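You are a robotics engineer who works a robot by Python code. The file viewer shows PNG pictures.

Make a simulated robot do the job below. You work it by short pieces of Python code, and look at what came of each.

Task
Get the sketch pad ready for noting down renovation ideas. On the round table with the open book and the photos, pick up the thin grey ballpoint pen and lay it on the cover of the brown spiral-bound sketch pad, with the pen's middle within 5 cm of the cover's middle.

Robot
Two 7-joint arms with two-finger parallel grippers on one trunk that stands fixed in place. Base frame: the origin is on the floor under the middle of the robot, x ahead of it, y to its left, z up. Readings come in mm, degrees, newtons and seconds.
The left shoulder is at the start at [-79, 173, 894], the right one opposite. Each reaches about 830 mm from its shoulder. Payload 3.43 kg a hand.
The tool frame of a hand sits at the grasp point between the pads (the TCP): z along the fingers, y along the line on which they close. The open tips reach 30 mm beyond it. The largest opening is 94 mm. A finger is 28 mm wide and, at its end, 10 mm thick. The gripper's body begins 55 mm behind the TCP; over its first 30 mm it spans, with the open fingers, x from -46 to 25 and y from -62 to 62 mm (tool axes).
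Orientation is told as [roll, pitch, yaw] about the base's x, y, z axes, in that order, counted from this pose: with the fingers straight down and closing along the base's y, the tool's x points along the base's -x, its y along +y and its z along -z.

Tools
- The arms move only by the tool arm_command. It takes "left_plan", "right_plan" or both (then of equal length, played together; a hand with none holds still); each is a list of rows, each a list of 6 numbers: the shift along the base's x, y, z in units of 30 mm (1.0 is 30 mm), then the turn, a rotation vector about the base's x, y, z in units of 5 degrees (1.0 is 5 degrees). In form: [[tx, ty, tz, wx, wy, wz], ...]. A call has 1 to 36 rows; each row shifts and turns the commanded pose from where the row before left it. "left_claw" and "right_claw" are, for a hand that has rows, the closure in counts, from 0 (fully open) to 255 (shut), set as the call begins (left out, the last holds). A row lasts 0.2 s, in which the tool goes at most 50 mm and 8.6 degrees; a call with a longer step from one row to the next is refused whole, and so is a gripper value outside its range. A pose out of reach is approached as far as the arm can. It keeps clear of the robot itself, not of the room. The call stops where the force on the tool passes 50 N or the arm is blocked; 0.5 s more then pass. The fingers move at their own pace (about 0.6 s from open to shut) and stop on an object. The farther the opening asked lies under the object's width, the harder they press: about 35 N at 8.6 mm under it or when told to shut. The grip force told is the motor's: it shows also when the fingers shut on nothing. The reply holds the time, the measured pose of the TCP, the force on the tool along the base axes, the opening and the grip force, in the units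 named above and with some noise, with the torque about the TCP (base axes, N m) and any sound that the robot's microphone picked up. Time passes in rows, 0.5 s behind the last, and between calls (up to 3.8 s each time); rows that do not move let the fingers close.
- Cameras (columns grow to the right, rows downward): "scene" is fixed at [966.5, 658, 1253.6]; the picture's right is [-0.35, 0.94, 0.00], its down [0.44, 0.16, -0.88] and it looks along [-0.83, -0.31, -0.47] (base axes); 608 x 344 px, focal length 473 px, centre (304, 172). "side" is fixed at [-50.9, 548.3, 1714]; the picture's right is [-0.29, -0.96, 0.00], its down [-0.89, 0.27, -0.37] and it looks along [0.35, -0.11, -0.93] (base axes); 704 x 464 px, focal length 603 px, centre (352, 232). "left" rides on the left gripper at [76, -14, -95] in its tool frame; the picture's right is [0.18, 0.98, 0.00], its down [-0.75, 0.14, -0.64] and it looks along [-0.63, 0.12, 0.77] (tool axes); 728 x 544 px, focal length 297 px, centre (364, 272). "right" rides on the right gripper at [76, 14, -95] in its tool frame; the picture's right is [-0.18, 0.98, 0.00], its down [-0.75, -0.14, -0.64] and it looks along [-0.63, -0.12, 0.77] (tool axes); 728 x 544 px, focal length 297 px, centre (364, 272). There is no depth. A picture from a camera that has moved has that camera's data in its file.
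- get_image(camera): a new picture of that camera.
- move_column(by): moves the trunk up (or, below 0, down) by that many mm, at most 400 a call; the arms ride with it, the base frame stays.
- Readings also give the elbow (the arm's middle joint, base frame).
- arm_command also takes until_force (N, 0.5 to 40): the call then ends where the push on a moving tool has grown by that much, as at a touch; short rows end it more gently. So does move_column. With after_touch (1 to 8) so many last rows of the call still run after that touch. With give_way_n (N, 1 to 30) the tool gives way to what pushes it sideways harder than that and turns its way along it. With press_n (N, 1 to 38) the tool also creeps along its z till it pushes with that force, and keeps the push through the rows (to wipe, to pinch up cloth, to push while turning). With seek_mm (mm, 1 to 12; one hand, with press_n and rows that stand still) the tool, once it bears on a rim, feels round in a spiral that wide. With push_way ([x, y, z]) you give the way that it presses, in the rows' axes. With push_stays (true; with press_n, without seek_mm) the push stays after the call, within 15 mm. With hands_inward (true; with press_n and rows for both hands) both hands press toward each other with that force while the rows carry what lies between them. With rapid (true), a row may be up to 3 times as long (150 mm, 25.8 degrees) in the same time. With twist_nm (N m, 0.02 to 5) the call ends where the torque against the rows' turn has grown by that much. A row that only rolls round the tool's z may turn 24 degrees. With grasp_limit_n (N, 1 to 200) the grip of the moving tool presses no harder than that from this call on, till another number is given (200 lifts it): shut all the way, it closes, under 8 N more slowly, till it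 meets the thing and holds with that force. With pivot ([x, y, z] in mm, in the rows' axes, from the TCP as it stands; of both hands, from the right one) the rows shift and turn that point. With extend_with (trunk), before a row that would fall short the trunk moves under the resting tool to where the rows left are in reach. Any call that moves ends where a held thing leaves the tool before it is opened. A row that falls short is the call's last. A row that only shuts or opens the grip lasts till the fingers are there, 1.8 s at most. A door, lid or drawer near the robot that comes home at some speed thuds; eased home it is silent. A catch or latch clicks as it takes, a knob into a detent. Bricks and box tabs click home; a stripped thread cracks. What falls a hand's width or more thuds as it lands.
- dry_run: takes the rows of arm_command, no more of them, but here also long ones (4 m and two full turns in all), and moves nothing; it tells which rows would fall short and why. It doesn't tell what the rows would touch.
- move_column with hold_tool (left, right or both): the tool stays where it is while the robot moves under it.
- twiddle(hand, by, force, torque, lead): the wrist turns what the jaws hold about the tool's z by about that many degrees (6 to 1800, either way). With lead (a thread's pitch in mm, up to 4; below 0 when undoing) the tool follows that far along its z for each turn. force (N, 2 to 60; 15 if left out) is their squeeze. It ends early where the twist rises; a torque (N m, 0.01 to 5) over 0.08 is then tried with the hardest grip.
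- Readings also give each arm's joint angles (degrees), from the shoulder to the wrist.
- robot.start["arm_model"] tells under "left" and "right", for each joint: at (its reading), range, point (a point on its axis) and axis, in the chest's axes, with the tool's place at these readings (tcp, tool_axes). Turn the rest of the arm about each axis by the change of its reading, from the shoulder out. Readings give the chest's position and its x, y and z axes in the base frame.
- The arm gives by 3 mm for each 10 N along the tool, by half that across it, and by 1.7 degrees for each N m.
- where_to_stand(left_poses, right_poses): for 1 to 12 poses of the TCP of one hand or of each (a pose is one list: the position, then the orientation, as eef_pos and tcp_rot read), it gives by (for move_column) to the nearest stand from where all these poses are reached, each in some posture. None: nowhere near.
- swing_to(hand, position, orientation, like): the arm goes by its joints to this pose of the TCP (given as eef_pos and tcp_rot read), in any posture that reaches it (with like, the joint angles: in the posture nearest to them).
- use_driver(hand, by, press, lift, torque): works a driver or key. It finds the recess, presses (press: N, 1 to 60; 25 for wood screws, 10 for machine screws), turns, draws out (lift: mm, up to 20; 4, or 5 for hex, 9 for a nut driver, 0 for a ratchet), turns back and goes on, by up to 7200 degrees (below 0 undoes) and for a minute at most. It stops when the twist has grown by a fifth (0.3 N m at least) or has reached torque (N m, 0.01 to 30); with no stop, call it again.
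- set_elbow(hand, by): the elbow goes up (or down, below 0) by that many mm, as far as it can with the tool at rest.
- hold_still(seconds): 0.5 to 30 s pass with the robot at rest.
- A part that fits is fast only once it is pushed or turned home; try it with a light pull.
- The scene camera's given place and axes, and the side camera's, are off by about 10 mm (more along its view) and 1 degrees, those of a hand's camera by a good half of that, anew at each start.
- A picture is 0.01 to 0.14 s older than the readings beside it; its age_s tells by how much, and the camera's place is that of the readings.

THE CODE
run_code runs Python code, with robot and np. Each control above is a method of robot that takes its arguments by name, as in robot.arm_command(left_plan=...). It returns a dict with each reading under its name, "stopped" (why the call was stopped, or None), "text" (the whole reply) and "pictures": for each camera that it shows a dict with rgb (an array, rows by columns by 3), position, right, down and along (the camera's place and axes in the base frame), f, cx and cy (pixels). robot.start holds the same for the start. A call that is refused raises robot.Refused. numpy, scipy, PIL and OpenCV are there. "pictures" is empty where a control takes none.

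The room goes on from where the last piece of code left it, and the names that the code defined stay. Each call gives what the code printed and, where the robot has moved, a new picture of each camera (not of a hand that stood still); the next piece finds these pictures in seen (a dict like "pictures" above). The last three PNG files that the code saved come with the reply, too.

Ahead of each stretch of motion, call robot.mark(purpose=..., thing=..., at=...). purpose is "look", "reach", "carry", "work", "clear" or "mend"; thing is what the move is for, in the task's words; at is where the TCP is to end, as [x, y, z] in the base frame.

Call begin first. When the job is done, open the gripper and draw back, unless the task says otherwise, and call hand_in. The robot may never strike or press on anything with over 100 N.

Request:
begin()

```text
The code runs in /workdir/runs/start0.
t: 0.0
left_eef_pos: [37.9, 526.4, 1037.1]
left_tcp_rot: [0.0, -0.1, 0.0]
left_contact_force: [-0.4, -0.2, 1.0]
left_ft_torque: [-0.01, -0.01, 0.02]
left_grip_width: 93.8
left_finger_force: 0.0
left_joint angles: [48.0, -16.7, -18.2, 83.8, -2.7, 89.4, -69.1]
left_elbow: [-66.9, 246.5, 1211.0]
right_eef_pos: [362.3, 19.6, 1001.8]
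right_tcp_rot: [0.0, 0.0, 0.0]
right_contact_force: [-0.1, 0.8, 0.1]
right_ft_torque: [-0.02, 0.0, 0.04]
right_grip_width: 94.1
right_finger_force: 0.0
right_joint angles: [-38.7, 30.1, 3.0, 58.8, -23.9, 95.5, 37.9]
right_elbow: [123.2, -148.1, 1147.8]
trunk travel left (down, up): [-169.0, 166.0]
chest position: [-107.6, -0.8, 899.4]
chest axes: [[0.9813, 0.0, -0.1927], [0.0, 1.0, 0.0], [0.1927, 0.0, 0.9813]]
at 0 s; pictures: scene, right, left, side
```

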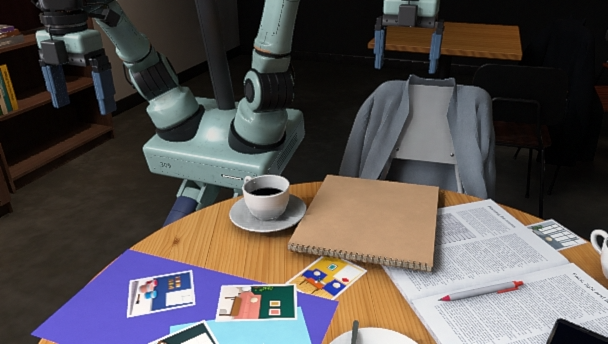

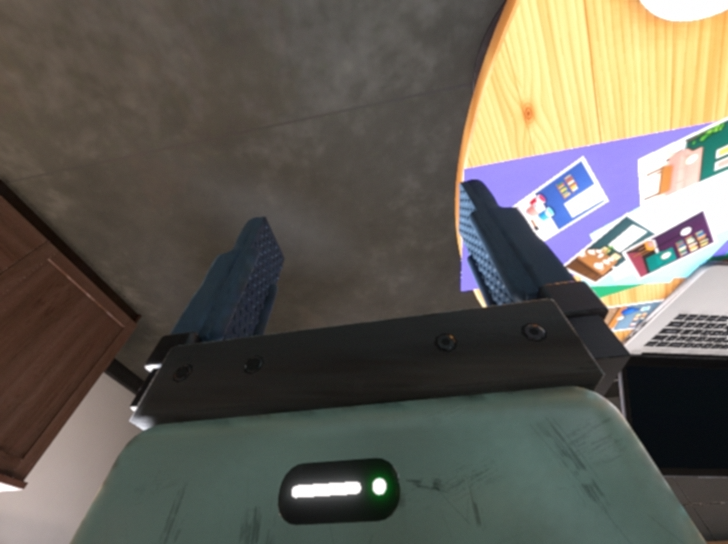

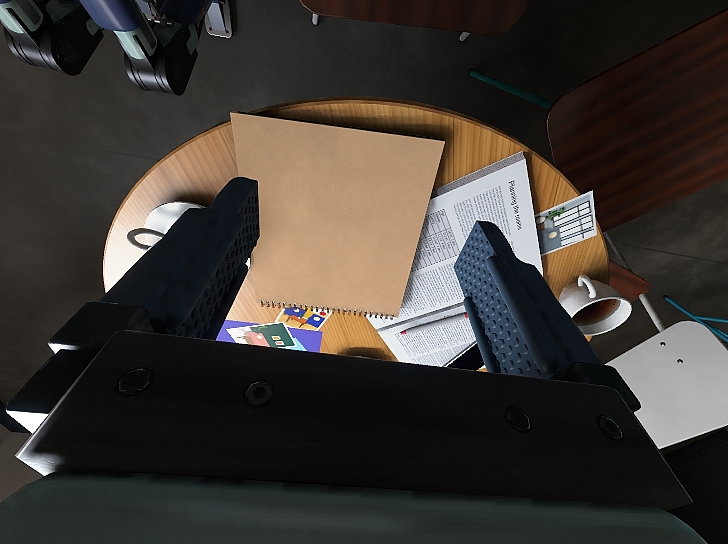

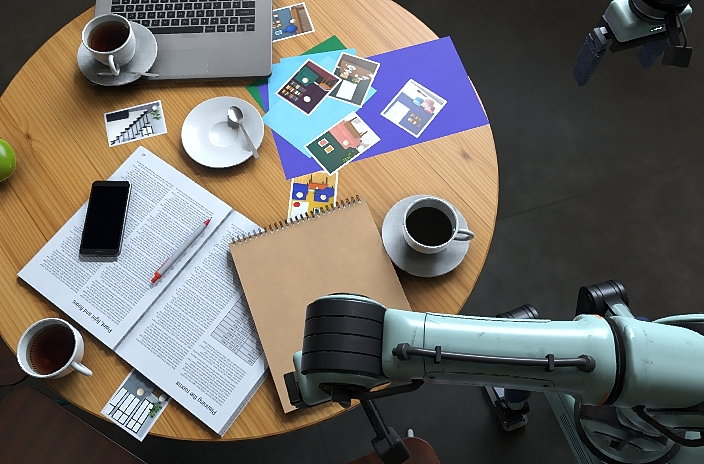

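```python
from PIL import Image
import os
print(robot.start.keys())
P=robot.start['pictures']
for k,v in P.items():
    print(k,{a:(np.round(b,3).tolist() if a!='rgb' else b.shape) for a,b in v.items()})
def crop(p,box,s,name):
    im=Image.fromarray(np.asarray(p['rgb']).astype(np.uint8)).crop(box)
    im=im.resize((im.width*s,im.height*s),Image.BICUBIC); im.save(name)
crop(P['side'],(110,180,290,320),6,'a.png')
crop(P['scene'],(400,230,608,344),6,'b.png')
crop(P['left'],(360,270,520,390),6,'c.png')
print(robot.start['arm_model'])
```

```text
dict_keys(['stopped', 'text', 't', 'left_eef_pos', 'left_tcp_rot', 'left_contact_force', 'left_ft_torque', 'left_grip_width', 'left_finger_force', 'left_joint angles', 'left_elbow', 'right_eef_pos', 'right_tcp_rot', 'right_contact_force', 'right_ft_torque', 'right_grip_width', 'right_finger_force', 'right_joint angles', 'right_elbow', 'trunk travel left (down, up)', 'chest position', 'chest axes', 'pictures', 'arm_model'])
scene {'position': [966.5, 658.0, 1253.6], 'right': [-0.347, 0.938, 0.0], 'down': [0.439, 0.163, -0.884], 'along': [-0.829, -0.307, -0.468], 'f': 472.6, 'cx': 304.0, 'cy': 172.0, 'age_s': 0.084, 'rgb': (344, 608, 3)}
right {'position': [286.5, 33.1, 1097.5], 'right': [0.184, 0.983, 0.0], 'down': [0.753, -0.141, 0.643], 'along': [0.632, -0.118, -0.766], 'f': 297.2, 'cx': 364.0, 'cy': 272.0, 'age_s': 0.038, 'rgb': (544, 728, 3)}
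left {'position': [-36.9, 511.0, 1132.2], 'right': [-0.184, 0.983, -0.002], 'down': [0.752, 0.142, 0.643], 'along': [0.632, 0.117, -0.766], 'f': 297.2, 'cx': 364.0, 'cy': 272.0, 'age_s': 0.023, 'rgb': (544, 728, 3)}
side {'position': [-50.9, 548.3, 1714.0], 'right': [-0.293, -0.956, 0.0], 'down': [-0.888, 0.273, -0.37], 'along': [0.353, -0.108, -0.929], 'f': 602.6, 'cx': 352.0, 'cy': 232.0, 'age_s': 0.091, 'rgb': (464, 704, 3)}
{'left': {'at': [48.02, -16.74, -18.23, 83.77, -2.7, 89.44, -69.06], 'range': [[-129.0, 129.0], [-84.0, 118.0], [-147.0, 147.0], [2.0, 147.0], [-164.0, 164.0], [-115.0, 115.0], [-172.0, 172.0]], 'point': [[30.0, 119.2, -148.5], [30.0, 173.4, 0.0], [11.4, 185.7, 94.1], [-18.8, 247.3, 312.0], [6.6, 337.2, 352.2], [77.9, 526.2, 364.2], [91.4, 526.2, 295.5]], 'axis': [[0.0, 0.3429, 0.9394], [-0.7434, 0.6283, -0.2293], [0.1926, -0.1272, -0.973], [-0.9065, 0.3567, -0.2261], [-0.3527, -0.9339, -0.0593], [-0.9164, 0.3575, -0.1801], [-0.1928, 0.0, 0.9812]], 'slides': [False, False, False, False, False, False, False], 'tcp': [117.5, 526.2, 163.0], 'tool_axes': [[-0.9812, 0.0001, -0.1928], [0.0001, 1.0, 0.0], [0.1928, 0.0, -0.9812]]}, 'right': {'at': [-38.66, 30.07, 2.99, 58.79, -23.95, 95.48, 37.94], 'range': [[-129.0, 129.0], [-84.0, 118.0], [-147.0, 147.0], [2.0, 147.0], [-164.0, 164.0], [-115.0, 115.0], [-172.0, 172.0]], 'point': [[30.0, -119.2, -148.5], [30.0, -173.4, 0.0], [67.8, -173.7, 89.0], [178.9, -148.9, 287.1], [250.6, -103.9, 343.3], [402.8, 20.0, 393.0], [416.3, 20.0, 324.3]], 'axis': [[0.0, 0.3429, -0.9394], [-0.6247, 0.7335, 0.2678], [0.3913, -0.0027, 0.9203], [-0.6592, 0.697, 0.2823], [0.752, 0.6119, 0.2451], [-0.6032, 0.7888, -0.1185], [0.1929, 0.0, -0.9812]], 'slides': [False, False, False, False, False, False, False], 'tcp': [442.3, 20.0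, 191.8], 'tool_axes': [[-0.9812, 0.0001, -0.1929], [0.0001, 1.0, 0.0001], [0.1929, 0.0, -0.9812]]}}
at 0 s; pictures: a.png, b.png, c.png
```

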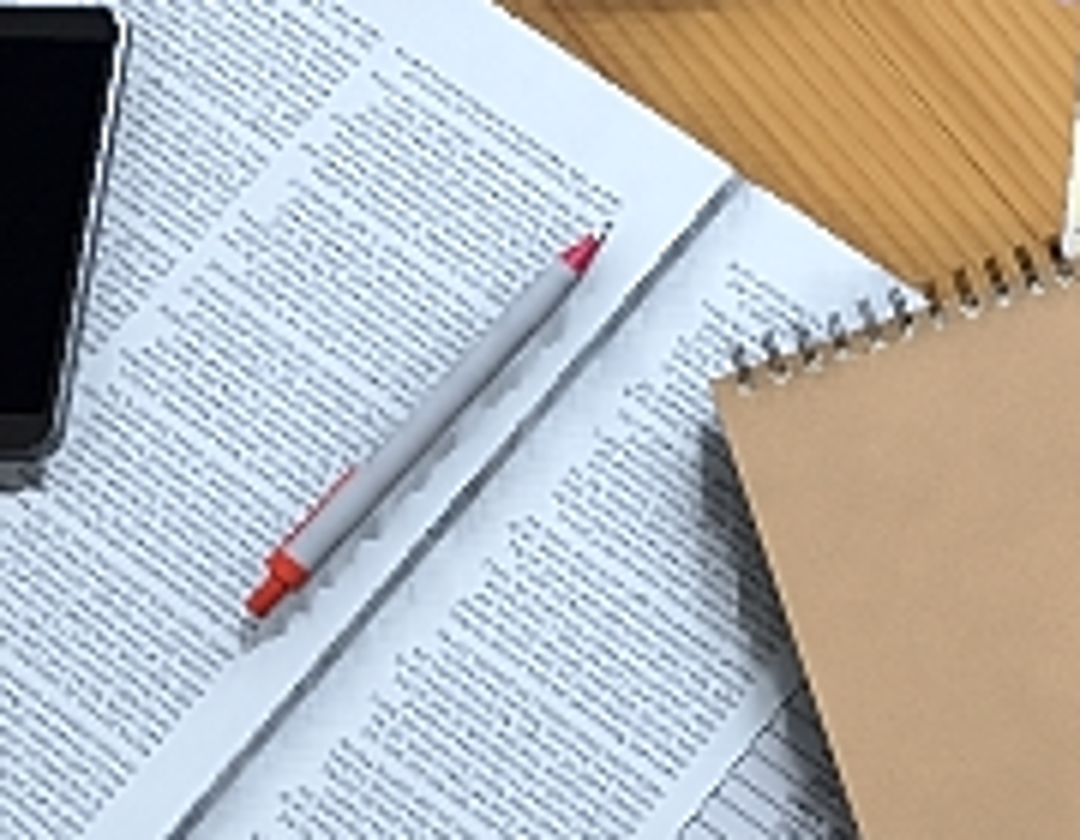

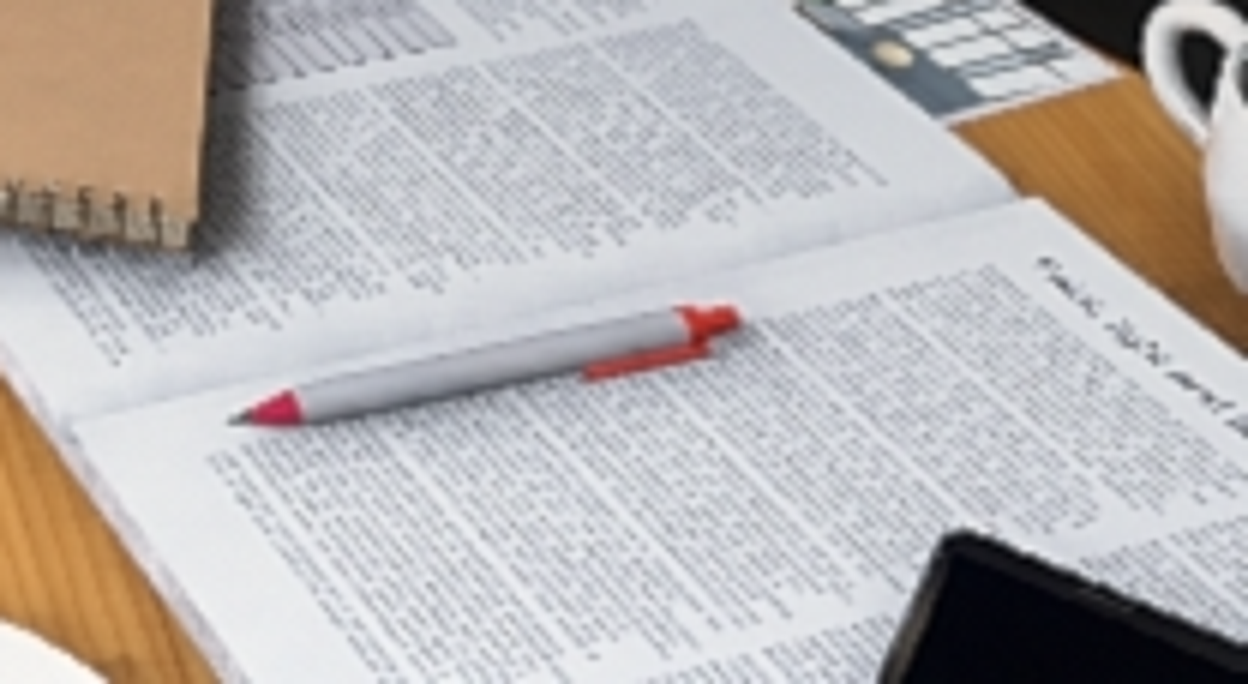

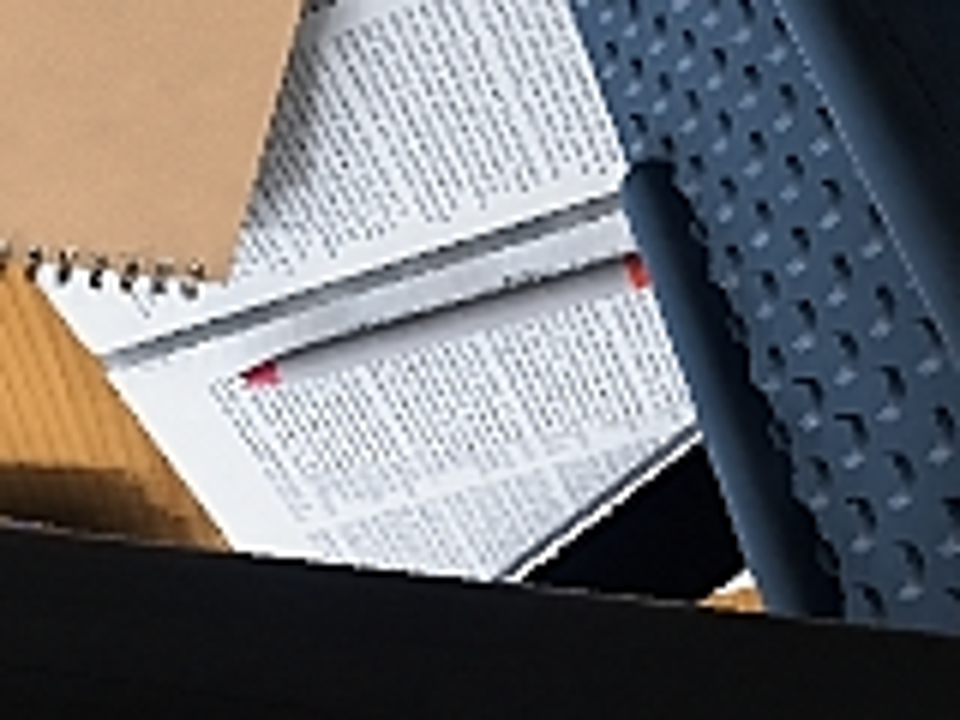

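```python
crop(P['side'],(210,180,430,430),4,'a.png')
crop(P['scene'],(270,160,510,290),5,'b.png')
crop(P['left'],(210,90,550,350),4,'c.png')
```

```text
at 0 s; pictures: a.png, b.png, c.png
```

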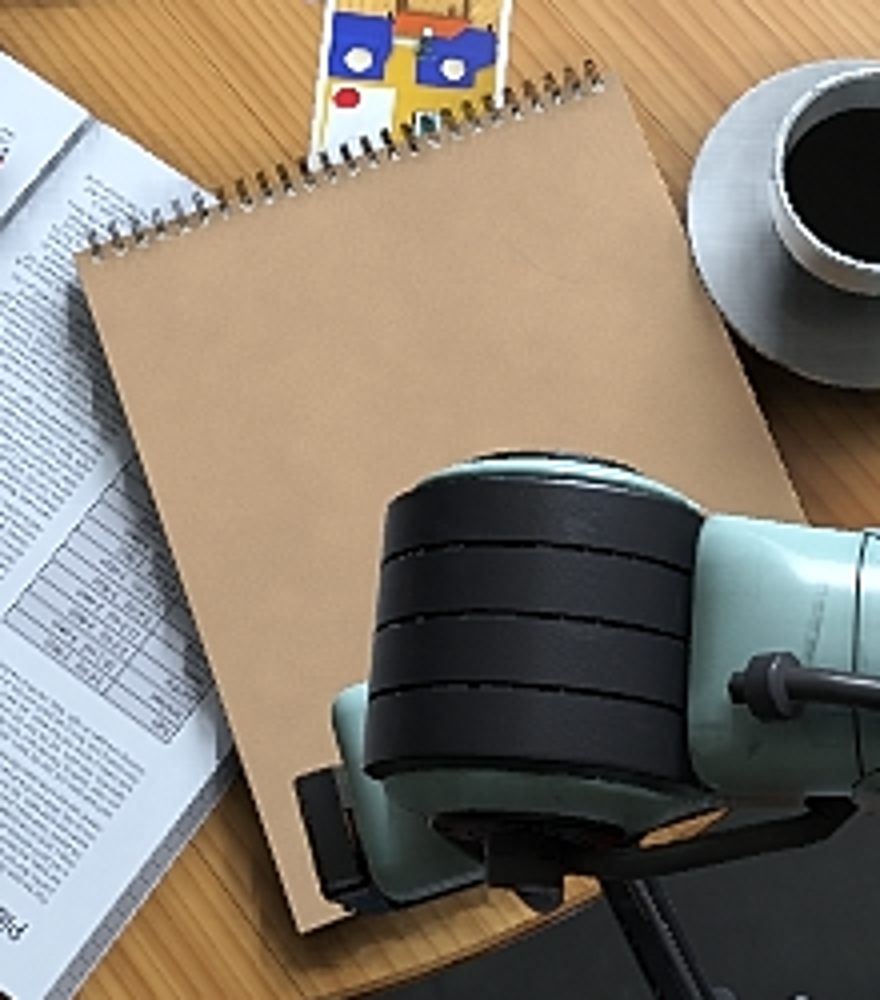

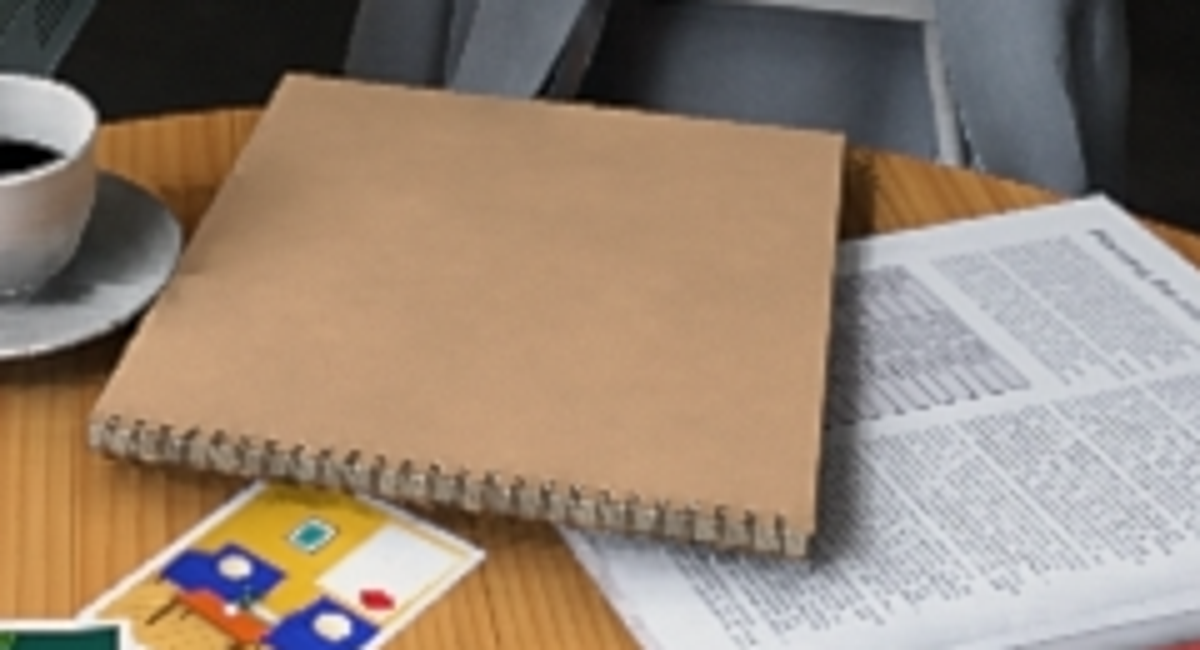

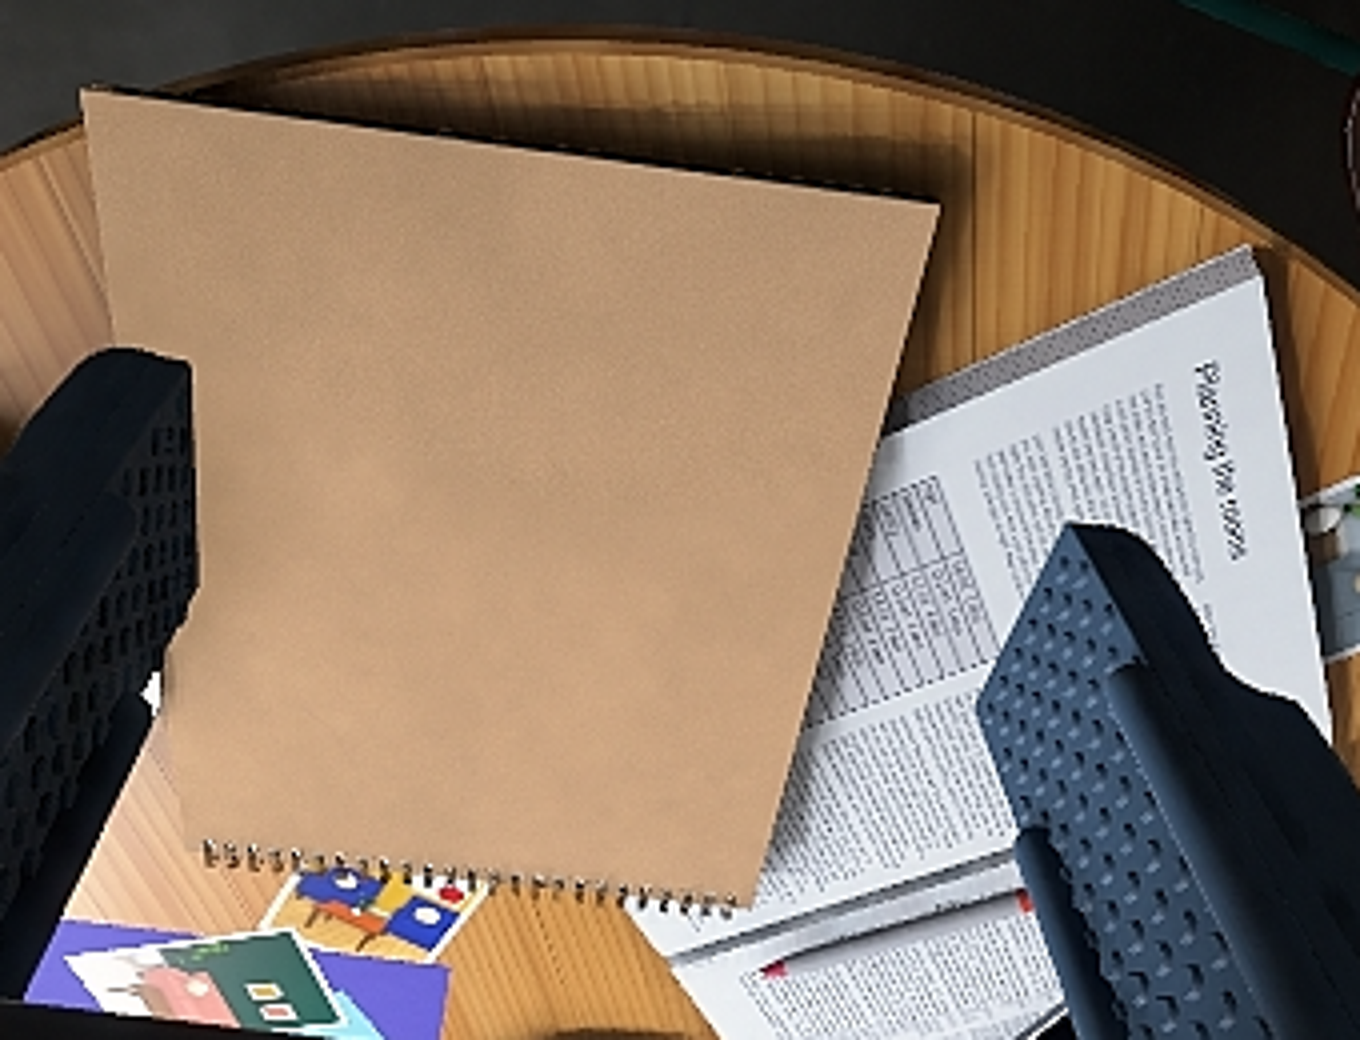

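```python
from scipy.optimize import least_squares
from scipy.spatial.transform import Rotation as Rot
def cam(p): return dict(pos=np.array(p['position'],float),R=np.array([p['right'],p['down'],p['along']],float),f=p['f'],cx=p['cx'],cy=p['cy'])
cams={k:cam(P[k]) for k in P}
def c2(o,s): return lambda x,y:(o[0]+x/s,o[1]+y/s)
s4=c2((210,180),4); c5=c2((270,160),5); l4=c2((210,90),4)
s6=c2((110,180),6); c6=c2((400,230),6); l6=c2((360,270),6)
obs={
'A':{'side':s4(75,255),'scene':c5(813,525),'left':l4(752,908)},
'B':{'side':s4(615,70),'scene':c5(90,418),'left':l4(190,860)},
'C':{'side':s4(300,933),'scene':c5(843,134),'left':l4(939,206)},
'D':{'scene':c5(285,74),'left':l4(81,91)},
'tip':{'side':s6(608,228),'scene':c6(228,420),'left':l6(235,378)},
'j1':{'side':s6(572,265),'scene':c6(300,408),'left':l6(278,372)},
'j2':{'side':s6(293,562),'scene':c6(685,326),'left':l6(628,272)},
'btn':{'side':s6(253,612),'scene':c6(740,317)},
'bk':{'left':l4(1262,277),'scene':c5(1102,195)},
'sp':{'side':s6(745,182),'scene':c6(72,425),'left':l6(108,368)},
}
def proj(c,X,d=None):
    pos=c['pos'];R=c['R']
    if d is not None:
        pos=pos+R.T@d[:3]; R=Rot.from_rotvec(d[3:]).as_matrix()@R
    v=R@(np.array(X)-pos)
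    return np.array([c['cx']+c['f']*v[0]/v[2],c['cy']+c['f']*v[1]/v[2]])
def ray(c,u,d=None):
    pos=c['pos'];R=c['R']
    if d is not None:
        pos=pos+R.T@d[:3]; R=Rot.from_rotvec(d[3:]).as_matrix()@R
    v=R.T@np.array([(u[0]-c['cx'])/c['f'],(u[1]-c['cy'])/c['f'],1]); return pos,v/np.linalg.norm(v)
def tri(o):
    A=np.zeros((3,3));b=np.zeros(3)
    for k,u in o.items():
        p,v=ray(cams[k],u);M=np.eye(3)-np.outer(v,v);A+=M;b+=M@p
    return np.linalg.solve(A,b)
grp=lambda k:'left' if k.startswith('left') else k
def ba(obs,verbose=True):
    names=list(obs); G=['side','scene','left']
    x0=np.concatenate([np.zeros(18)]+[tri(obs[n]) for n in names])
    def res(x):
        r=[]
        for i,g in enumerate(G):
            s=0.55 if g=='left' else 1
            r+=list(x[6*i:6*i+3]/(s*np.array([6,6,10])))+list(x[6*i+3:6*i+6]/(s*np.radians(.6)))
        for j,n in enumerate(names):
            for k,u in obs[n].items():
                i=G.index(grp(k)); r+=list((proj(cams[k],x[18+3*j:21+3*j],x[6*i:6*i+6])-u)/0.7)
        return np.array(r)
    s=least_squares(res,x0)
    cov=np.linalg.inv(s.jac.T@s.jac); sd=np.sqrt(np.diag(cov))
    D={g:s.x[6*i:6*i+6] for i,g in enumerate(G)}
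    X={n:s.x[18+3*j:21+3*j] for j,n in enumerate(names)}
    if verbose:
        print('cost',s.cost)
        for g in G: print(g,np.round(D[g][:3],1),np.round(np.degrees(D[g][3:]),2))
        for j,n in enumerate(names): print(n,np.round(tri(obs[n]),1),np.round(X[n],1),np.round(sd[18+3*j:21+3*j],1),{k:np.round(proj(cams[k],X[n],D[grp(k)])-u,1).tolist() for k,u in obs[n].items()})
    return X,D
X,D=ba(obs)
print('pad',np.linalg.norm(X['A']-X['B']),np.linalg.norm(X['C']-X['D']),np.linalg.norm(X['A']-X['C']),np.linalg.norm(X['B']-X['D']),(X['A']+X['B']+X['C']+X['D'])/4)
d=X['btn']-X['tip'];print('pen',np.linalg.norm(d),np.degrees(np.arctan2(d[1],d[0])),(X['btn']+X['tip'])/2)
```

```text
cost 7.354703535646643
side [-0.3  1.7 -5.2] [ 0.08 -0.05  0.13]
scene [ 0.1 -3.9 -2. ] [-0.58 -0.03 -0.26]
left [-0.4 -0.2  4.8] [-0.08 -0.13 -0.08]
A [345.8 642.6 778.1] [338.3 641.4 784.4] [4.7 3.7 5.3] {'side': [0.0, 0.1], 'scene': [-0.1, 0.0], 'left': [0.0, 0.1]}
B [363.9 401.5 772.5] [356.5 402.4 779.6] [4.9 3.7 5.4] {'side': [-0.3, -0.2], 'scene': [-0.2, -0.2], 'left': [0.0, -0.3]}
C [ 55.3 623.4 759.5] [ 51.4 621.7 771.4] [4.1 3.7 6.2] {'side': [-0.1, 0.5], 'scene': [-0.3, 0.1], 'left': [-0.1, 0.3]}
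D [ 69.5 377.3 751.3] [ 67.4 380.9 765.2] [4.2 3.9 6.2] {'scene': [0.1, 0.1], 'left': [-0.1, 0.0]}
tip [406.1 661.2 764.1] [398.7 659.7 769.6] [5.  3.9 5.4] {'side': [0.8, 0.1], 'scene': [1.1, 0.1], 'left': [-0.7, 0.3]}
j1 [397.9 674.5 765.7] [390.5 673.5 771. ] [5.  3.9 5.4] {'side': [-0.3, 0.1], 'scene': [-0.6, 0.0], 'left': [0.4, 0.0]}
j2 [332.8 765.3 765.5] [326.2 763.6 771. ] [4.8 4.3 5.5] {'side': [0.3, -0.1], 'scene': [-0.2, 0.2], 'left': [0.7, 0.1]}
btn [322.5 778.1 763.2] [315.7 777.5 769.9] [4.8 4.4 5.6] {'side': [-0.0, 0.0], 'scene': [-0.0, 0.0]}
bk [ 55.7 730.8 753.6] [ 54.1 727.  764.6] [4.2 4.3 6.2] {'left': [-0.2, -0.1], 'scene': [0.3, -0.1]}
sp [413.7 622.5 757.9] [406.1 621.6 763.1] [5.  3.8 5.4] {'side': [-0.5, -0.4], 'scene': [-0.1, -0.2], 'left': [-0.0, -0.6]}
pad 239.72901963988463 241.41689764914477 287.8916843547931 290.202135405676 [203.39055187 511.60619569 775.15239357]
pen 144.1680058401822 125.14978345636436 [357.17021256 718.59162419 769.74240772]
at 0 s; pictures: none, as the robot has not moved
```

```python
for pose in ([357,719,793,0,0,-55],[357,719,860,0,0,-55],[203,512,805,0,0,30]):
    try:
        r=robot.where_to_stand(left_poses=[pose]); print(pose,r['text'])
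    except Exception as e: print(pose,'ERR',e)
p0=np.array(robot.start['left_eef_pos'])
row=list((np.array([357,719,860])-p0)/30)+[0,0,-11]
r=robot.dry_run(left_plan=[row,[0,0,-67/30,0,0,0]]);print(r)
```

```text
[357, 719, 793, 0, 0, -55] by: None
[357, 719, 860, 0, 0, -55] by: None
[203, 512, 805, 0, 0, 30] by: 0.0
{'stopped': None, 'text': 'left hand would fall short: row 1, 2 (row 1: the arm is stretched; short by 136.0 mm and 18.0 degrees; no clear posture reaches the last pose from here; with extend_with the robot looks for a place from which the rows are in reach)', 'left hand would fall short': 'row 1, 2 (row 1: the arm is stretched; short by 136.0 mm and 18.0 degrees; no clear posture reaches the last pose from here; with extend_with the robot looks for a place from which the rows are in reach)', 'pictures': {}}
at 0 s; pictures: scene, side
```

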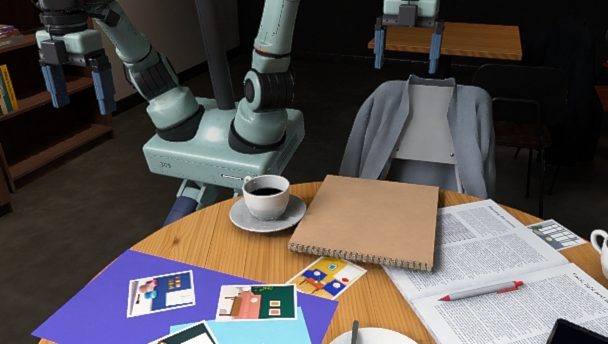

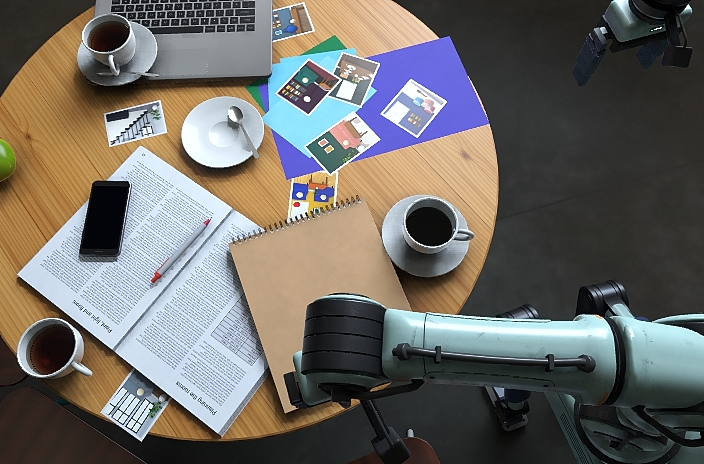

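```python
import time
R0=np.diag([-1.,1,-1])
def Rtool(yaw,a,b):
    # a: fingers lean toward the tool's +x (about closing axis); b: fingers lean toward the tool's +y (about the pen's axis)
    return (Rot.from_euler('z',yaw,degrees=True)*Rot.from_euler('x',b,degrees=True)*Rot.from_euler('y',a,degrees=True))
def rpy(R): return R.as_euler('xyz',degrees=True)
print(np.round(Rtool(-55,30,0).as_matrix()@R0,2));print(np.round(Rtool(-55,0,30).as_matrix()@R0,2))
t=time.time()
for b in (0,5,10,15,20,25):
    out=[]
    for a in (0,10,20,30,40,50):
        R=Rtool(-55,a,b); z=(R.as_matrix()@R0)[:,2]
        p=np.array([357,719,770])-z*22
        r=robot.where_to_stand(left_poses=[list(p)+list(rpy(R))]); out.append(r['by'])
    print(b,out,round(time.time()-t))
```

```text
[[-0.5   0.82 -0.29]
 [ 0.71  0.57  0.41]
 [ 0.5   0.   -0.87]]
[[-0.57  0.71  0.41]
 [ 0.82  0.5   0.29]
 [-0.    0.5  -0.87]]
0 [None, None, None, None, None, None] 1
5 [None, None, None, None, None, None] 1
10 [None, None, None, None, None, None] 2
15 [None, None, None, None, None, None] 3
20 [None, None, None, None, None, None] 4
25 [None, 100.0, 100.0, 100.0, 100.0, None] 4
at 0 s; pictures: scene, side
```

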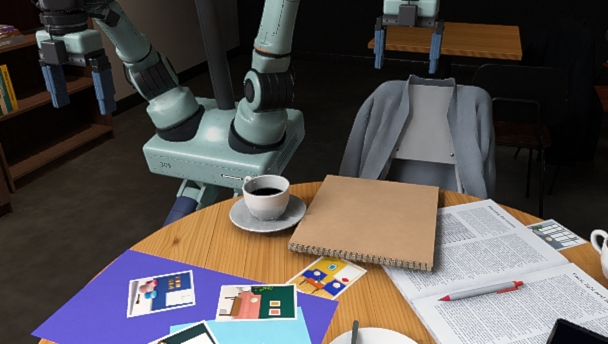

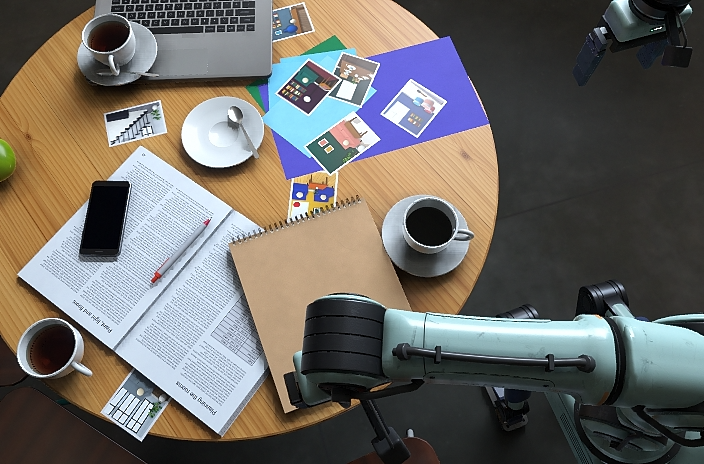

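```python
M=robot.start['arm_model']['left']
def fk(q):
    R=np.eye(3);t=np.zeros(3);pts=[]
    for i in range(7):
        p=np.array(M['point'][i]);ax=np.array(M['axis'][i]);ax=ax/np.linalg.norm(ax)
        pts.append(R@p+t)
        Ri=Rot.from_rotvec(ax*np.radians(q[i]-M['at'][i])).as_matrix()
        t=R@(p-Ri@p)+t;R=R@Ri
    return R@np.array(M['tcp'])+t,R@np.array(M['tool_axes']).T,pts
for e in (2,5,10,15,20,25,30,35,40):
    q=list(M['at']);q[3]=e;_,_,pts=fk(q);print(e,round(np.linalg.norm(pts[5]-pts[1]),1))
S=np.array([-78.2,172.6,893.6]);u=np.array([np.cos(np.radians(51.4)),np.sin(np.radians(51.4)),0])
for z in (500,550,600,650,700,750,800,850,900):
    lo,hi=450,720;by=None
    for i in range(7):
        m=(lo+hi)/2;p=S+u*m;p[2]=z
        b=robot.where_to_stand(left_poses=[list(p)+[0,0,-55]])['by']
        if b is None: hi=m
        else: lo=m;by=b
    print('wrist z',z+205,'reach',round(lo),by)
for yaw in (-55,-65,-75,-80,-85,-90,-95,-105):
  for b in (0,5):
    out=[]
    for a in (25,30,35,40,45,50,55,60):
        R=Rtool(yaw,a,b); T=(R.as_matrix()@R0)
        p=np.array([357,719,770])-T[:,2]*26+T[:,0]*9
        r=robot.where_to_stand(left_poses=[list(p)+list(rpy(R))]); out.append(r['by'])
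    print(yaw,b,out)
```

```text
2 621.2
5 622.5
10 623.9
15 624.0
20 623.0
25 620.7
30 617.3
35 612.7
40 607.0
wrist z 705 reach 591 -100.0
wrist z 755 reach 596 -100.0
wrist z 805 reach 596 -100.0
wrist z 855 reach 593 -100.0
wrist z 905 reach 596 100.0
wrist z 955 reach 602 100.0
wrist z 1005 reach 602 100.0
wrist z 1055 reach 600 100.0
wrist z 1105 reach 591 100.0
-55 0 [None, None, None, None, None, None, None, None]
-55 5 [None, None, None, None, None, None, None, None]
-65 0 [None, None, None, None, None, None, None, None]
-65 5 [None, None, None, None, None, None, None, None]
-75 0 [None, None, None, None, None, None, None, None]
-75 5 [None, None, None, None, None, 100.0, 100.0, 100.0]
-80 0 [None, None, None, None, None, 100.0, 100.0, 0.0]
-80 5 [None, None, None, 100.0, 100.0, 100.0, 100.0, 0.0]
-85 0 [None, None, None, 100.0, 100.0, 100.0, 100.0, 0.0]
-85 5 [None, None, 100.0, 100.0, 100.0, 100.0, 100.0, 0.0]
-90 0 [None, None, None, 100.0, 100.0, 100.0, 100.0, 0.0]
-90 5 [None, None, 100.0, 100.0, 100.0, 100.0, 100.0, 0.0]
-95 0 [None, None, 100.0, 100.0, 100.0, 100.0, 100.0, 0.0]
-95 5 [None, 100.0, 100.0, 100.0, 100.0, 100.0, 100.0, 0.0]
-105 0 [None, 100.0, 100.0, 100.0, 100.0, 100.0, 100.0, 0.0]
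-105 5 [None, 100.0, 100.0, 100.0, 100.0, 100.0, 100.0, 0.0]
at 0 s; pictures: scene, side
```

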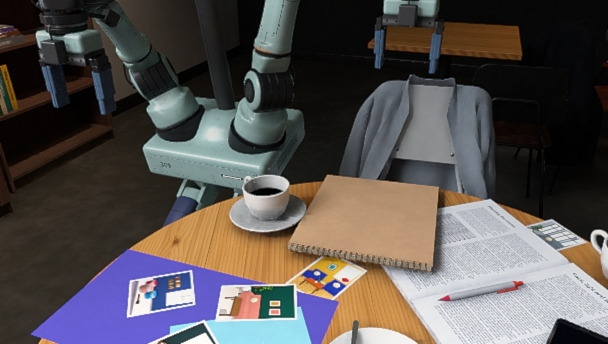

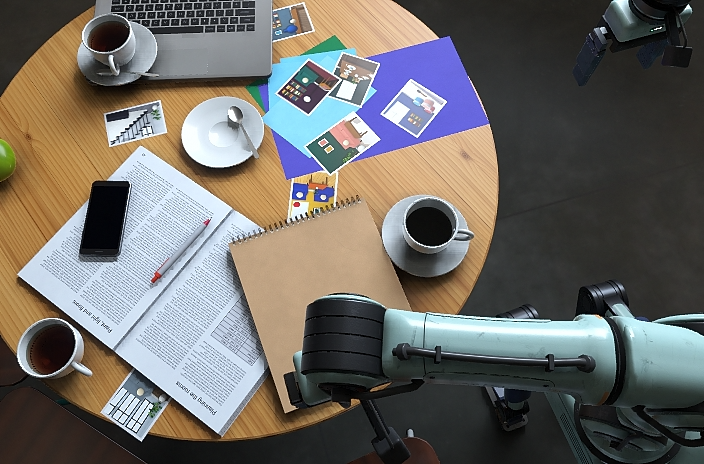

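```python
def pose_of(r): return np.array(r['left_eef_pos'],float),Rot.from_euler('xyz',r['left_tcp_rot'],degrees=True)
p0,Rs=pose_of(robot.start)
def row(pa,Ra,pb,Rb): return [float(v) for v in list((pb-pa)/30)+list(np.degrees((Rb*Ra.inv()).as_rotvec())/5)]
for yaw,a,b in [(-85,45,0),(-80,45,0),(-77,45,0),(-75,45,0),(-73,45,0),(-70,45,0),(-67,45,0),(-65,45,0),(-60,45,0),(-55,45,0)]:
    R=Rtool(yaw,a,b);T=R.as_matrix()@R0
    p=np.array([357,719,770])-T[:,2]*26+T[:,0]*9
    w=p-T[:,2]*205
    r=robot.dry_run(left_plan=[row(p0,Rs,p,R)])
    print(yaw,a,b,np.round(w),round(np.linalg.norm(w-S),1),r['text'])
```

```text
-85 45 0 [371. 563. 940.] 596.4 every row is in reach
-80 45 0 [384. 564. 940.] 607.9 every row is in reach
-77 45 0 [392. 566. 940.] 615.1 every row is in reach
-75 45 0 [398. 567. 940.] 620.0 every row is in reach
-73 45 0 [403. 569. 940.] 625.0 every row is in reach
-70 45 0 [411. 571. 940.] 632.7 left hand would fall short: row 1 (row 1: the arm is stretched; short by 18.0 mm and 3.0 degrees; the last pose is in reach with the trunk moved by 100.0 mm; with extend_with the robot looks for a place from which the rows are in reach)
-67 45 0 [418. 575. 940.] 640.5 left hand would fall short: row 1 (row 1: the arm is stretched; short by 34.0 mm and 6.0 degrees; the last pose is in reach with the trunk moved by 150.0 mm; with extend_with the robot looks for a place from which the rows are in reach)
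-65 45 0 [423. 577. 940.] 645.7 left hand would fall short: row 1 (row 1: the arm is stretched; short by 43.0 mm and 8.0 degrees; the last pose is in reach with the trunk moved by 150.0 mm; with extend_with the robot looks for a place from which the rows are in reach)
-60 45 0 [435. 583. 940.] 659.1 left hand would fall short: row 1 (row 1: the arm is stretched; short by 66.0 mm and 11.0 degrees; no clear posture reaches the last pose from here; it does with the tool turned by [11.0, -18.0, -21.0] degrees about the base axes; with extend_with the robot looks for a place from which the rows are in reach)
-55 45 0 [447. 590. 940.] 672.7 left hand would fall short: row 1 (row 1: the arm is stretched; short by 85.0 mm and 13.0 degrees; no clear posture reaches the last pose from here; it does with the tool turned by [12.0, -17.0, -21.0] degrees about the base axes; with extend_with the robot looks for a place from which the rows are in reach)
at 0 s; pictures: scene, side
```

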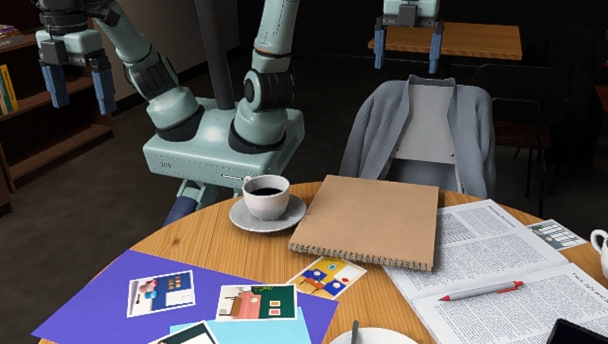

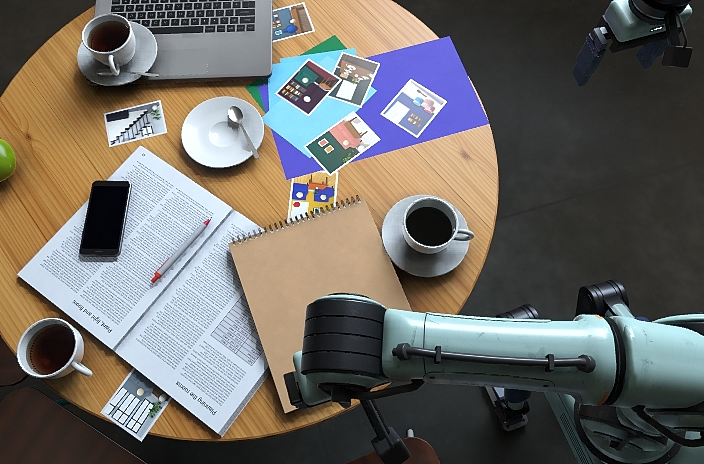

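```python
crop(P['side'],(560,0,704,100),8,'a.png')
crop(P['scene'],(25,30,135,125),9,'b.png')
crop(P['right'],(170,160,590,350),3,'c.png')
```

```text
at 0 s; pictures: a.png, b.png, c.png
```

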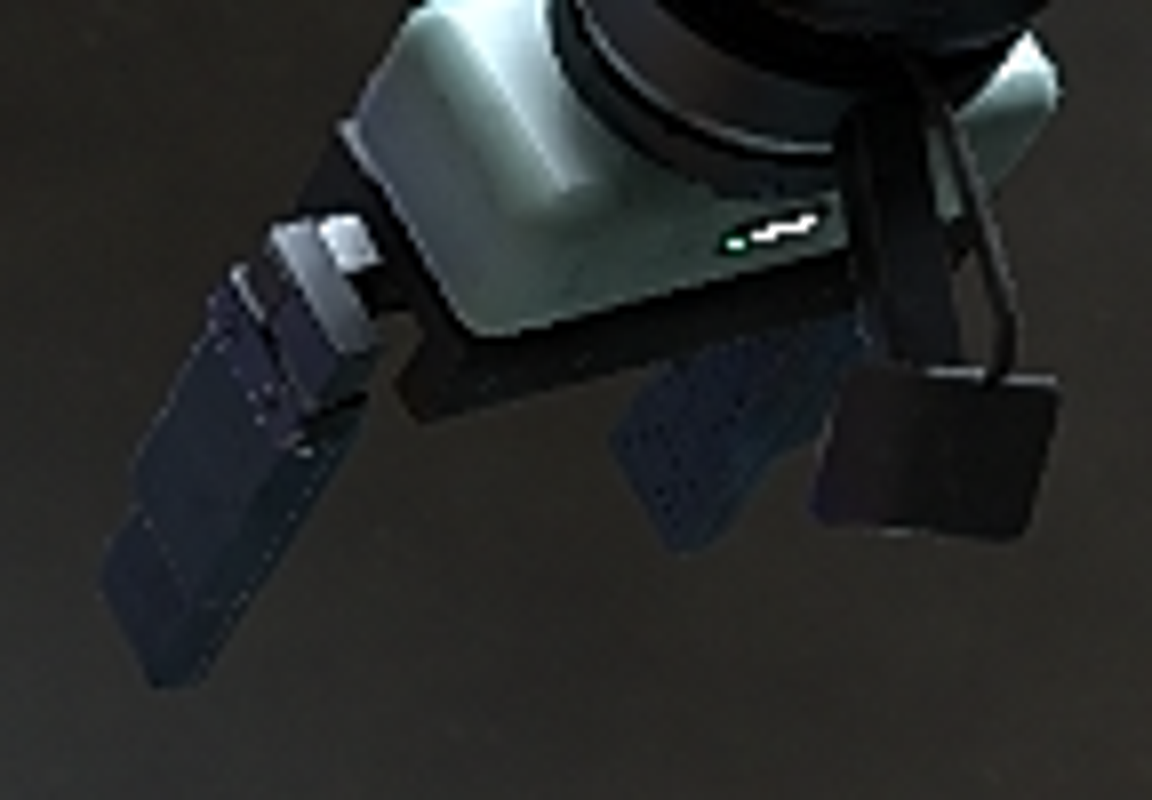

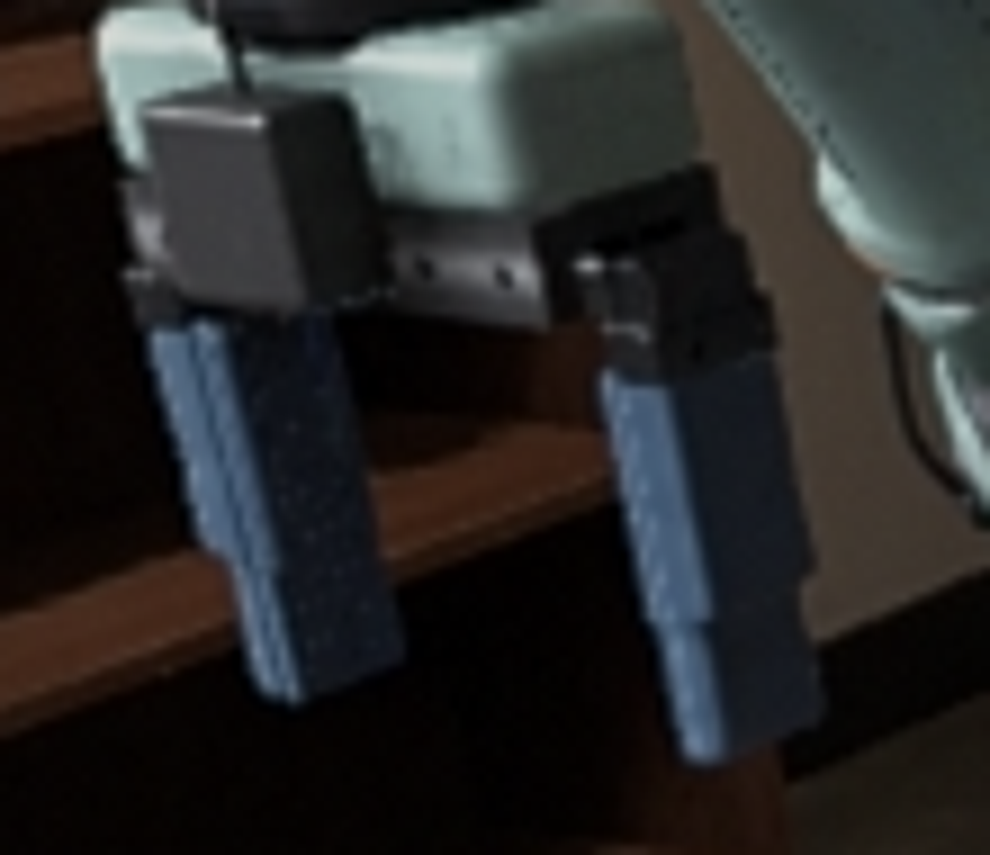

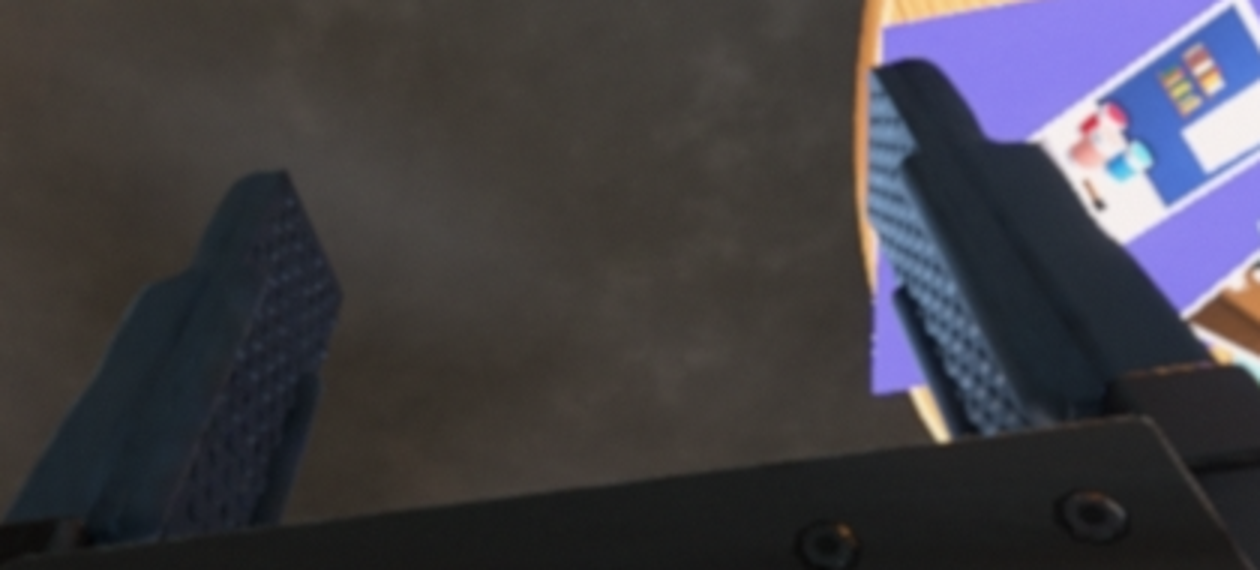

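```python
import re
def test(p,R):
    t=robot.dry_run(left_plan=[row(p0,Rs,p,R)])['text']
    if t.startswith('every'): return 0.
    m=re.search(r'trunk moved by (-?[\d.]+)',t)
    if m: return float(m.group(1))
    if 'no clear posture' in t: return None
    return t
t0=time.time();W=[]
for az,wz in [(20,940),(40,940),(60,940),(80,940),(20,1050),(40,1050),(60,1050),(80,1050),(40,1150),(40,990),(40,880)]:
    R=Rtool(-110+az,40,0);T=R.as_matrix()@R0
    uu=np.array([np.cos(np.radians(az)),np.sin(np.radians(az)),0])
    lo,hi=585,713;by=None
    for i in range(6):
        m=(lo+hi)/2;w=S+uu*m;w[2]=wz
        b=test(w+T[:,2]*205,R)
        if b is None: hi=m
        else: lo=m;by=b
    w=S+uu*(lo+1);w[2]=wz;W.append((w,by))
    print(az,wz,lo,by,round(time.time()-t0))
```

```text
20 940 657.0 150.0 5
40 940 649.0 150.0 10
60 940 637.0 150.0 14
80 940 627.0 50.0 18
20 1050 667.0 150.0 23
40 1050 659.0 150.0 27
60 1050 647.0 150.0 31
80 1050 633.0 150.0 35
40 1150 651.0 150.0 38
40 990 657.0 150.0 42
40 880 637.0 150.0 46
at 0 s; pictures: scene, side
```

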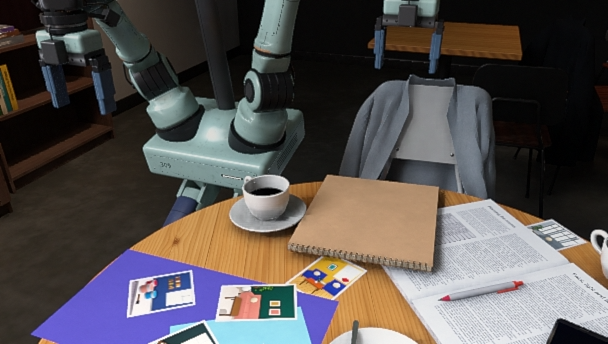

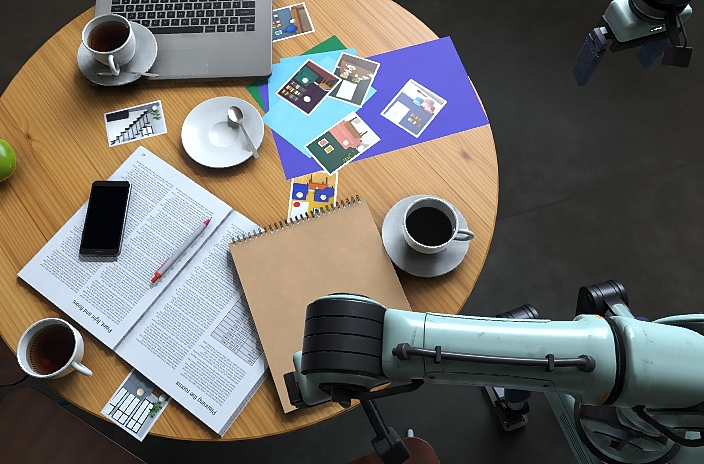

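```python
ww=np.array([w for w,b in W if b==150.])
s=least_squares(lambda x:np.linalg.norm(ww-np.array([x[0],172.6,x[1]]),axis=1)-x[2],[-30,1040,625]);print(s.x,np.round(s.fun,1))
S2=np.array([s.x[0],172.6,s.x[1]])
pen=np.array([357,719,770.]);pd=np.array([np.cos(np.radians(125)),np.sin(np.radians(125)),0])
def grasp(yaw,a,b,off=0,pen=pen,below=4.0):
    R=Rtool(yaw,a,b);T=R.as_matrix()@R0
    c=pen-pd*off-np.array([0,0,below])   # lowest fingertip corner, midway between the fingers
    p=c-T@np.array([-14,0,30.])
    return p,R,p-T[:,2]*205
for off in (0,12):
  for b in (0,3,6):
    print('off',off,'b',b)
    for yaw in (-55,-60,-65,-70,-75,-80,-85):
        print('  ',yaw,[round(np.linalg.norm(grasp(yaw,a,b,off)[2]-S2)) for a in (15,20,25,30,35,40,45)])
```

```text
[ -35.20920906 1048.69021977  627.76725564] [-0.5 -0.6 -0.6  0.  -0.1 -0.2  0.2  0.1  0.7  1. ]
off 0 b 0
   -55 [661, 656, 652, 649, 648, 647, 647]
   -60 [657, 650, 645, 641, 637, 635, 634]
   -65 [653, 645, 638, 632, 627, 623, 621]
   -70 [649, 640, 631, 624, 617, 612, 608]
   -75 [646, 635, 625, 616, 608, 601, 596]
   -80 [643, 630, 618, 608, 599, 591, 584]
   -85 [640, 626, 613, 601, 590, 581, 573]
off 0 b 3
   -55 [649, 645, 641, 639, 637, 637, 638]
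   -60 [645, 639, 634, 630, 627, 625, 625]
   -65 [642, 634, 627, 622, 617, 614, 612]
   -70 [639, 629, 621, 614, 608, 603, 600]
   -75 [636, 625, 615, 606, 599, 593, 588]
   -80 [634, 621, 610, 599, 590, 583, 577]
   -85 [631, 618, 605, 593, 583, 574, 566]
off 0 b 6
   -55 [637, 633, 630, 628, 627, 628, 629]
   -60 [634, 628, 623, 620, 617, 616, 616]
   -65 [631, 624, 617, 612, 608, 605, 603]
   -70 [629, 619, 611, 604, 598, 594, 591]
   -75 [627, 616, 606, 597, 590, 584, 580]
   -80 [625, 612, 601, 591, 582, 575, 569]
   -85 [623, 610, 597, 585, 575, 567, 560]
off 12 b 0
   -55 [657, 653, 650, 647, 646, 645, 646]
   -60 [653, 648, 643, 638, 635, 633, 633]
   -65 [650, 642, 635, 630, 625, 622, 619]
   -70 [646, 637, 629, 621, 615, 610, 607]
   -75 [643, 632, 622, 613, 606, 599, 594]
   -80 [639, 627, 616, 606, 597, 589, 583]
   -85 [636, 623, 610, 598, 588, 579, 572]
off 12 b 3
   -55 [646, 642, 639, 637, 636, 636, 637]
   -60 [642, 636, 632, 628, 625, 624, 624]
   -65 [639, 631, 625, 619, 615, 612, 611]
   -70 [636, 627, 618, 611, 606, 601, 598]
   -75 [633, 622, 612, 604, 597, 591, 586]
   -80 [630, 618, 607, 597, 588, 581, 575]
   -85 [628, 614, 602, 590, 580, 572, 565]
off 12 b 6
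   -55 [634, 630, 628, 626, 625, 626, 628]
   -60 [631, 625, 621, 617, 615, 614, 615]
   -65 [628, 621, 614, 609, 606, 603, 602]
   -70 [625, 616, 608, 602, 596, 592, 590]
   -75 [623, 612, 603, 595, 588, 582, 578]
   -80 [621, 609, 598, 588, 580, 573, 568]
   -85 [620, 606, 594, 582, 573, 564, 558]
at 0 s; pictures: none, as the robot has not moved
```

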